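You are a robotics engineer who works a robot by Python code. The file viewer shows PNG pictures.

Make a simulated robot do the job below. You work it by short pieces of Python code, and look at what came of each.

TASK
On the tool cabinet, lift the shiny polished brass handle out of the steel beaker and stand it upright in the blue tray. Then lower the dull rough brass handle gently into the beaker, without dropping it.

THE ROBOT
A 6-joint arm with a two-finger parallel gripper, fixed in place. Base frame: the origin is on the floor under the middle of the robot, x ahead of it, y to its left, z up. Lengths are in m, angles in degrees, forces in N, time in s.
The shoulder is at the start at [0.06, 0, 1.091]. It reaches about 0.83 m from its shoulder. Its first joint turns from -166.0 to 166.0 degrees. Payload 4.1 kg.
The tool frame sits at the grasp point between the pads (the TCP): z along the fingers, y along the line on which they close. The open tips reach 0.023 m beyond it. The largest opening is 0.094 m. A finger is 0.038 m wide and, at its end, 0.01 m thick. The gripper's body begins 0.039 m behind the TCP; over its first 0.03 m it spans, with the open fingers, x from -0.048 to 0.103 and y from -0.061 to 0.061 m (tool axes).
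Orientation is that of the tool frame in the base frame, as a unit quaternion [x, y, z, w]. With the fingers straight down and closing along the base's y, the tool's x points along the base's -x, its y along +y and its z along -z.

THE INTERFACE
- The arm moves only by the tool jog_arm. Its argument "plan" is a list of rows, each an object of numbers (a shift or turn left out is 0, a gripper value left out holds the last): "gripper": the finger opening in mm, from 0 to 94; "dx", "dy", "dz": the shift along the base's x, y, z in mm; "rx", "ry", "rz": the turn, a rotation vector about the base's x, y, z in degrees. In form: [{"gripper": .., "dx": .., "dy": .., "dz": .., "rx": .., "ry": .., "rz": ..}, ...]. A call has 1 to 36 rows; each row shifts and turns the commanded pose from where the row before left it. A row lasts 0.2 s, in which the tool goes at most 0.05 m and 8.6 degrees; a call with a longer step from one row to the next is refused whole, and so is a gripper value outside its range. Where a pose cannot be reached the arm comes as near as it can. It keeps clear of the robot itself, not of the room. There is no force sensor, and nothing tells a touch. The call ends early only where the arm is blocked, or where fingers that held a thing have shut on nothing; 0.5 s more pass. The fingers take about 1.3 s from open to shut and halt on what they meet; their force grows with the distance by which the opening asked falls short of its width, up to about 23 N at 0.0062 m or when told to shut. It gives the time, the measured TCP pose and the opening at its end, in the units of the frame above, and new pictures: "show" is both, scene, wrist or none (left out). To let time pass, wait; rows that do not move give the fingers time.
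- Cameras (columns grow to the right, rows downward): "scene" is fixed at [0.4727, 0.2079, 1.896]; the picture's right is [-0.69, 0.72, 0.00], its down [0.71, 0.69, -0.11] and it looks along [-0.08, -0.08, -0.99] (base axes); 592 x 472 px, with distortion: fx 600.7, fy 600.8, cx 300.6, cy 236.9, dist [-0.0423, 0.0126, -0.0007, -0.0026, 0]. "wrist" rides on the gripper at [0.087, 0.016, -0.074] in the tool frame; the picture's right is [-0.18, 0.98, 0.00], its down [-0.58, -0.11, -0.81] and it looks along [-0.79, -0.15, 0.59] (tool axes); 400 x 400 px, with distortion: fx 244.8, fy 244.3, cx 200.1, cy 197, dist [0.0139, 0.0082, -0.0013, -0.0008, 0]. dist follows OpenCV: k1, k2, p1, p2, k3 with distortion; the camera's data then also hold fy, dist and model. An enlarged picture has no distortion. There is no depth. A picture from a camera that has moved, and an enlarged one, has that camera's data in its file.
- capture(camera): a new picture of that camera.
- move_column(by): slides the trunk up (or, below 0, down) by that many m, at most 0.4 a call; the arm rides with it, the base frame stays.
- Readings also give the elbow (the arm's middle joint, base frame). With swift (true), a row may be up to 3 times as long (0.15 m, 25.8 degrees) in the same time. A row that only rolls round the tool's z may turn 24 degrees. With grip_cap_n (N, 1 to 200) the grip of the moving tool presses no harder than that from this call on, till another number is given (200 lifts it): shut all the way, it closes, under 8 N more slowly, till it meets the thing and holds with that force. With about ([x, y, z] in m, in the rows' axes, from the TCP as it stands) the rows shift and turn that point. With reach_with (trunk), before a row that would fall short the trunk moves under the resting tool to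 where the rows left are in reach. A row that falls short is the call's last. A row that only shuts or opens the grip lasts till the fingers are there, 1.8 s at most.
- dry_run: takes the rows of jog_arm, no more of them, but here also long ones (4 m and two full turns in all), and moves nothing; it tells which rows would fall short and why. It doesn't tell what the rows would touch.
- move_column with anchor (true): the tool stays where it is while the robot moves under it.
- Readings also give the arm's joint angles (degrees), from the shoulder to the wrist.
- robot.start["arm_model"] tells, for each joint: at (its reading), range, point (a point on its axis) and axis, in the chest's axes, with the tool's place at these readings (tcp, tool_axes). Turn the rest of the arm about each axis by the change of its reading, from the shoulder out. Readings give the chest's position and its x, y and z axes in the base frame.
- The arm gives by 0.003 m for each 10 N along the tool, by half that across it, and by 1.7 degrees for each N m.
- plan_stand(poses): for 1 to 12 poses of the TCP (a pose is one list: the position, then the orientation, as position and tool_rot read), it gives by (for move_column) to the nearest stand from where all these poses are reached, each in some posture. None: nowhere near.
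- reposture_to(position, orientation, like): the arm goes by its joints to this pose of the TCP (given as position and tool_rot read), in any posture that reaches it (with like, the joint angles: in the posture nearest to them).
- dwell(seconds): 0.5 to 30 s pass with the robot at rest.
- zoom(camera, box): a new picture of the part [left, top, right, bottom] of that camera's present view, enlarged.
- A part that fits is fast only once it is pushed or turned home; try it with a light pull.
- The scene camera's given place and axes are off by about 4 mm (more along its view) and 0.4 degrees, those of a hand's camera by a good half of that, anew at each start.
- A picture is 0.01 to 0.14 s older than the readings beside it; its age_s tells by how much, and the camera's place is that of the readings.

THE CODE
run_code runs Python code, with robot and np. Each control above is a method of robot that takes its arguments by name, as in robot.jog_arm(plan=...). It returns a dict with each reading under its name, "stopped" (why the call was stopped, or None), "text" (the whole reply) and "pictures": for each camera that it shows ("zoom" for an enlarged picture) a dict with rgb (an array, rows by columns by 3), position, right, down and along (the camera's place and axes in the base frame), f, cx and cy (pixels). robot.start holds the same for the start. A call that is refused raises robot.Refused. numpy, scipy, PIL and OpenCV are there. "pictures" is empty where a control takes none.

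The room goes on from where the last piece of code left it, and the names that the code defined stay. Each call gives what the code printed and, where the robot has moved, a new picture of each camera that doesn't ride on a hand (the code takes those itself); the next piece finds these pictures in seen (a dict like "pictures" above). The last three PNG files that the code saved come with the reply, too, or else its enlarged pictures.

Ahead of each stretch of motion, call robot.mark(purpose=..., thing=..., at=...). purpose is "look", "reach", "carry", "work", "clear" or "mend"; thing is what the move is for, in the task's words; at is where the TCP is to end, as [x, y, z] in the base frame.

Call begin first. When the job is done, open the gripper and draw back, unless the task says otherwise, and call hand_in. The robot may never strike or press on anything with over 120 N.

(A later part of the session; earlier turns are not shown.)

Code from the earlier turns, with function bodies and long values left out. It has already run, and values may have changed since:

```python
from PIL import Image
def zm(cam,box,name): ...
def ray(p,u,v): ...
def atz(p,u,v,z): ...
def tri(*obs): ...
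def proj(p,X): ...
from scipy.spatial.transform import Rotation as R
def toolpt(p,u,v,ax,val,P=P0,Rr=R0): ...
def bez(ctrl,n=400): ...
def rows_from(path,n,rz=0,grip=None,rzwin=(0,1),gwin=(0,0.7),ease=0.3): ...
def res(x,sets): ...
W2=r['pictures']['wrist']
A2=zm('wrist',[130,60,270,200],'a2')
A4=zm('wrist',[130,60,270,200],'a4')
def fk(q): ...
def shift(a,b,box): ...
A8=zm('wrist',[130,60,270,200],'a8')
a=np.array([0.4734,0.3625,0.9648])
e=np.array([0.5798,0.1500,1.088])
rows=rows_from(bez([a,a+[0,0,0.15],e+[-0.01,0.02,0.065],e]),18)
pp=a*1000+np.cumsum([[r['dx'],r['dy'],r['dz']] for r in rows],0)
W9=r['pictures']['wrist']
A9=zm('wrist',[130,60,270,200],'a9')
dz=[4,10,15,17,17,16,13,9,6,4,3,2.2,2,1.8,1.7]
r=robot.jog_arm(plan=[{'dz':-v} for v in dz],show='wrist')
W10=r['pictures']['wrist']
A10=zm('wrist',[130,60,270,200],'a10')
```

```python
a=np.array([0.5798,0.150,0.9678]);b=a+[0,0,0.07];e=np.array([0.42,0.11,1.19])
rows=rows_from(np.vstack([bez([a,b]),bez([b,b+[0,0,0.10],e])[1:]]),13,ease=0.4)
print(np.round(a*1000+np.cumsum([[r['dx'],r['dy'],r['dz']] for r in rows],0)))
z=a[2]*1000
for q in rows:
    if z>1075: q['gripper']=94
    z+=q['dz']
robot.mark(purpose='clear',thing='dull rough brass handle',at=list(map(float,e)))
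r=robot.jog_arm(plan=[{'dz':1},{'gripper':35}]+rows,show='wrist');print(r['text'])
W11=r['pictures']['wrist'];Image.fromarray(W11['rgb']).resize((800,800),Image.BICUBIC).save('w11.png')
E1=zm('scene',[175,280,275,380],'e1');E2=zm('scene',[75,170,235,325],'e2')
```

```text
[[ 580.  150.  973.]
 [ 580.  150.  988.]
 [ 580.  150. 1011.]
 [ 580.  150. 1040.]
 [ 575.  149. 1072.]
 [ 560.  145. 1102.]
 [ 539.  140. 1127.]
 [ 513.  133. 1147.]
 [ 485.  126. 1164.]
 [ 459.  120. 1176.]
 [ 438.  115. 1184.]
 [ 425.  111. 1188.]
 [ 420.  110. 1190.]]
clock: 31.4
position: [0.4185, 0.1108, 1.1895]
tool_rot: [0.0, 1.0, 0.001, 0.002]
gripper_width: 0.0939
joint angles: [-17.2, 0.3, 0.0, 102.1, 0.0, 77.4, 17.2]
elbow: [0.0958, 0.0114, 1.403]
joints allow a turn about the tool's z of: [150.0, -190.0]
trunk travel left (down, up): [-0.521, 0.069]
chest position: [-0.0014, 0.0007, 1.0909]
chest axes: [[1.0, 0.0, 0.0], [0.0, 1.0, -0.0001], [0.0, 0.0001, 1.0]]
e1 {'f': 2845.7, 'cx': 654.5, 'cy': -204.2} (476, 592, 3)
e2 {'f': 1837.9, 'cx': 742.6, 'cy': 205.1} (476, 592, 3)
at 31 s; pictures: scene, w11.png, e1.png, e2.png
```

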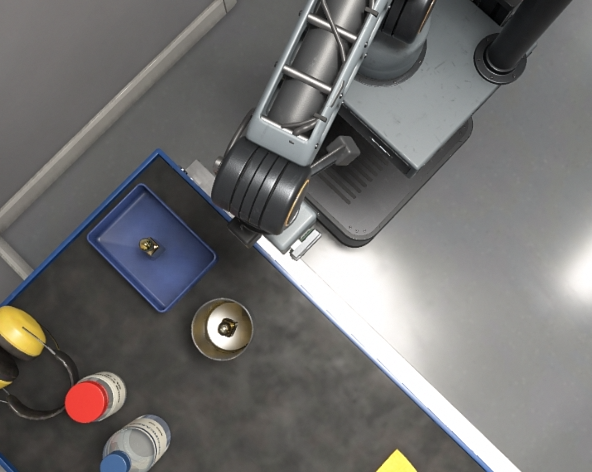

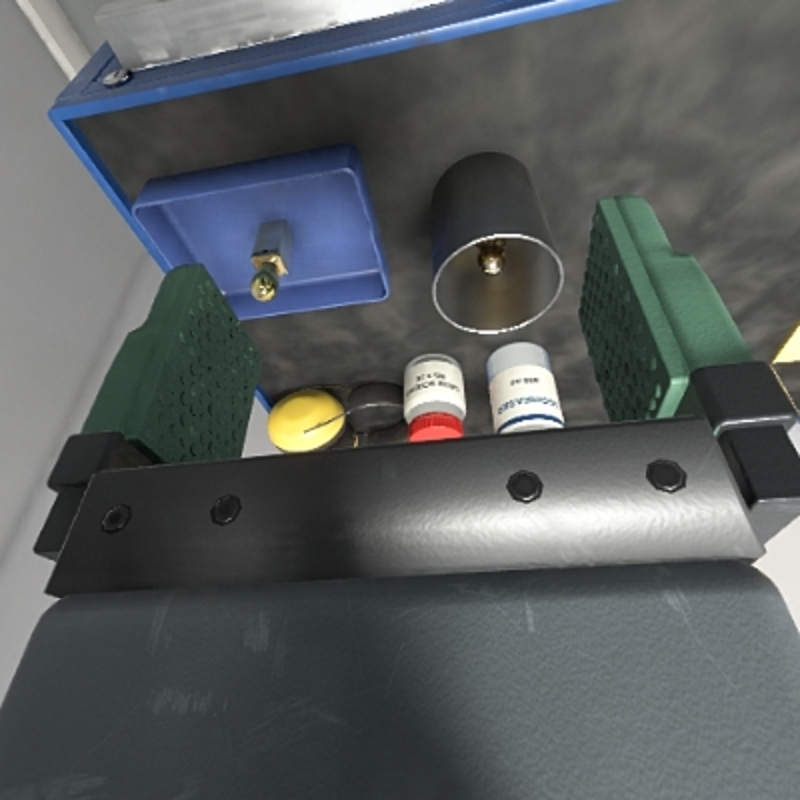

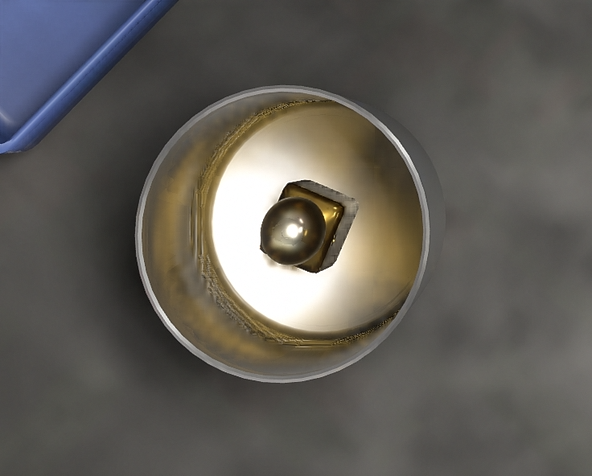

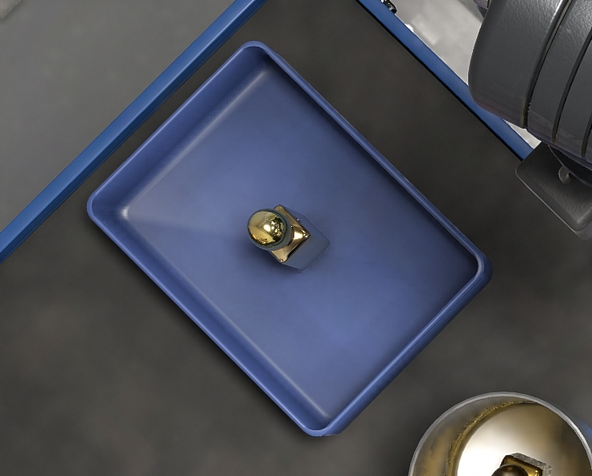

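Request:
hand_in()

```text
Handed in.
```

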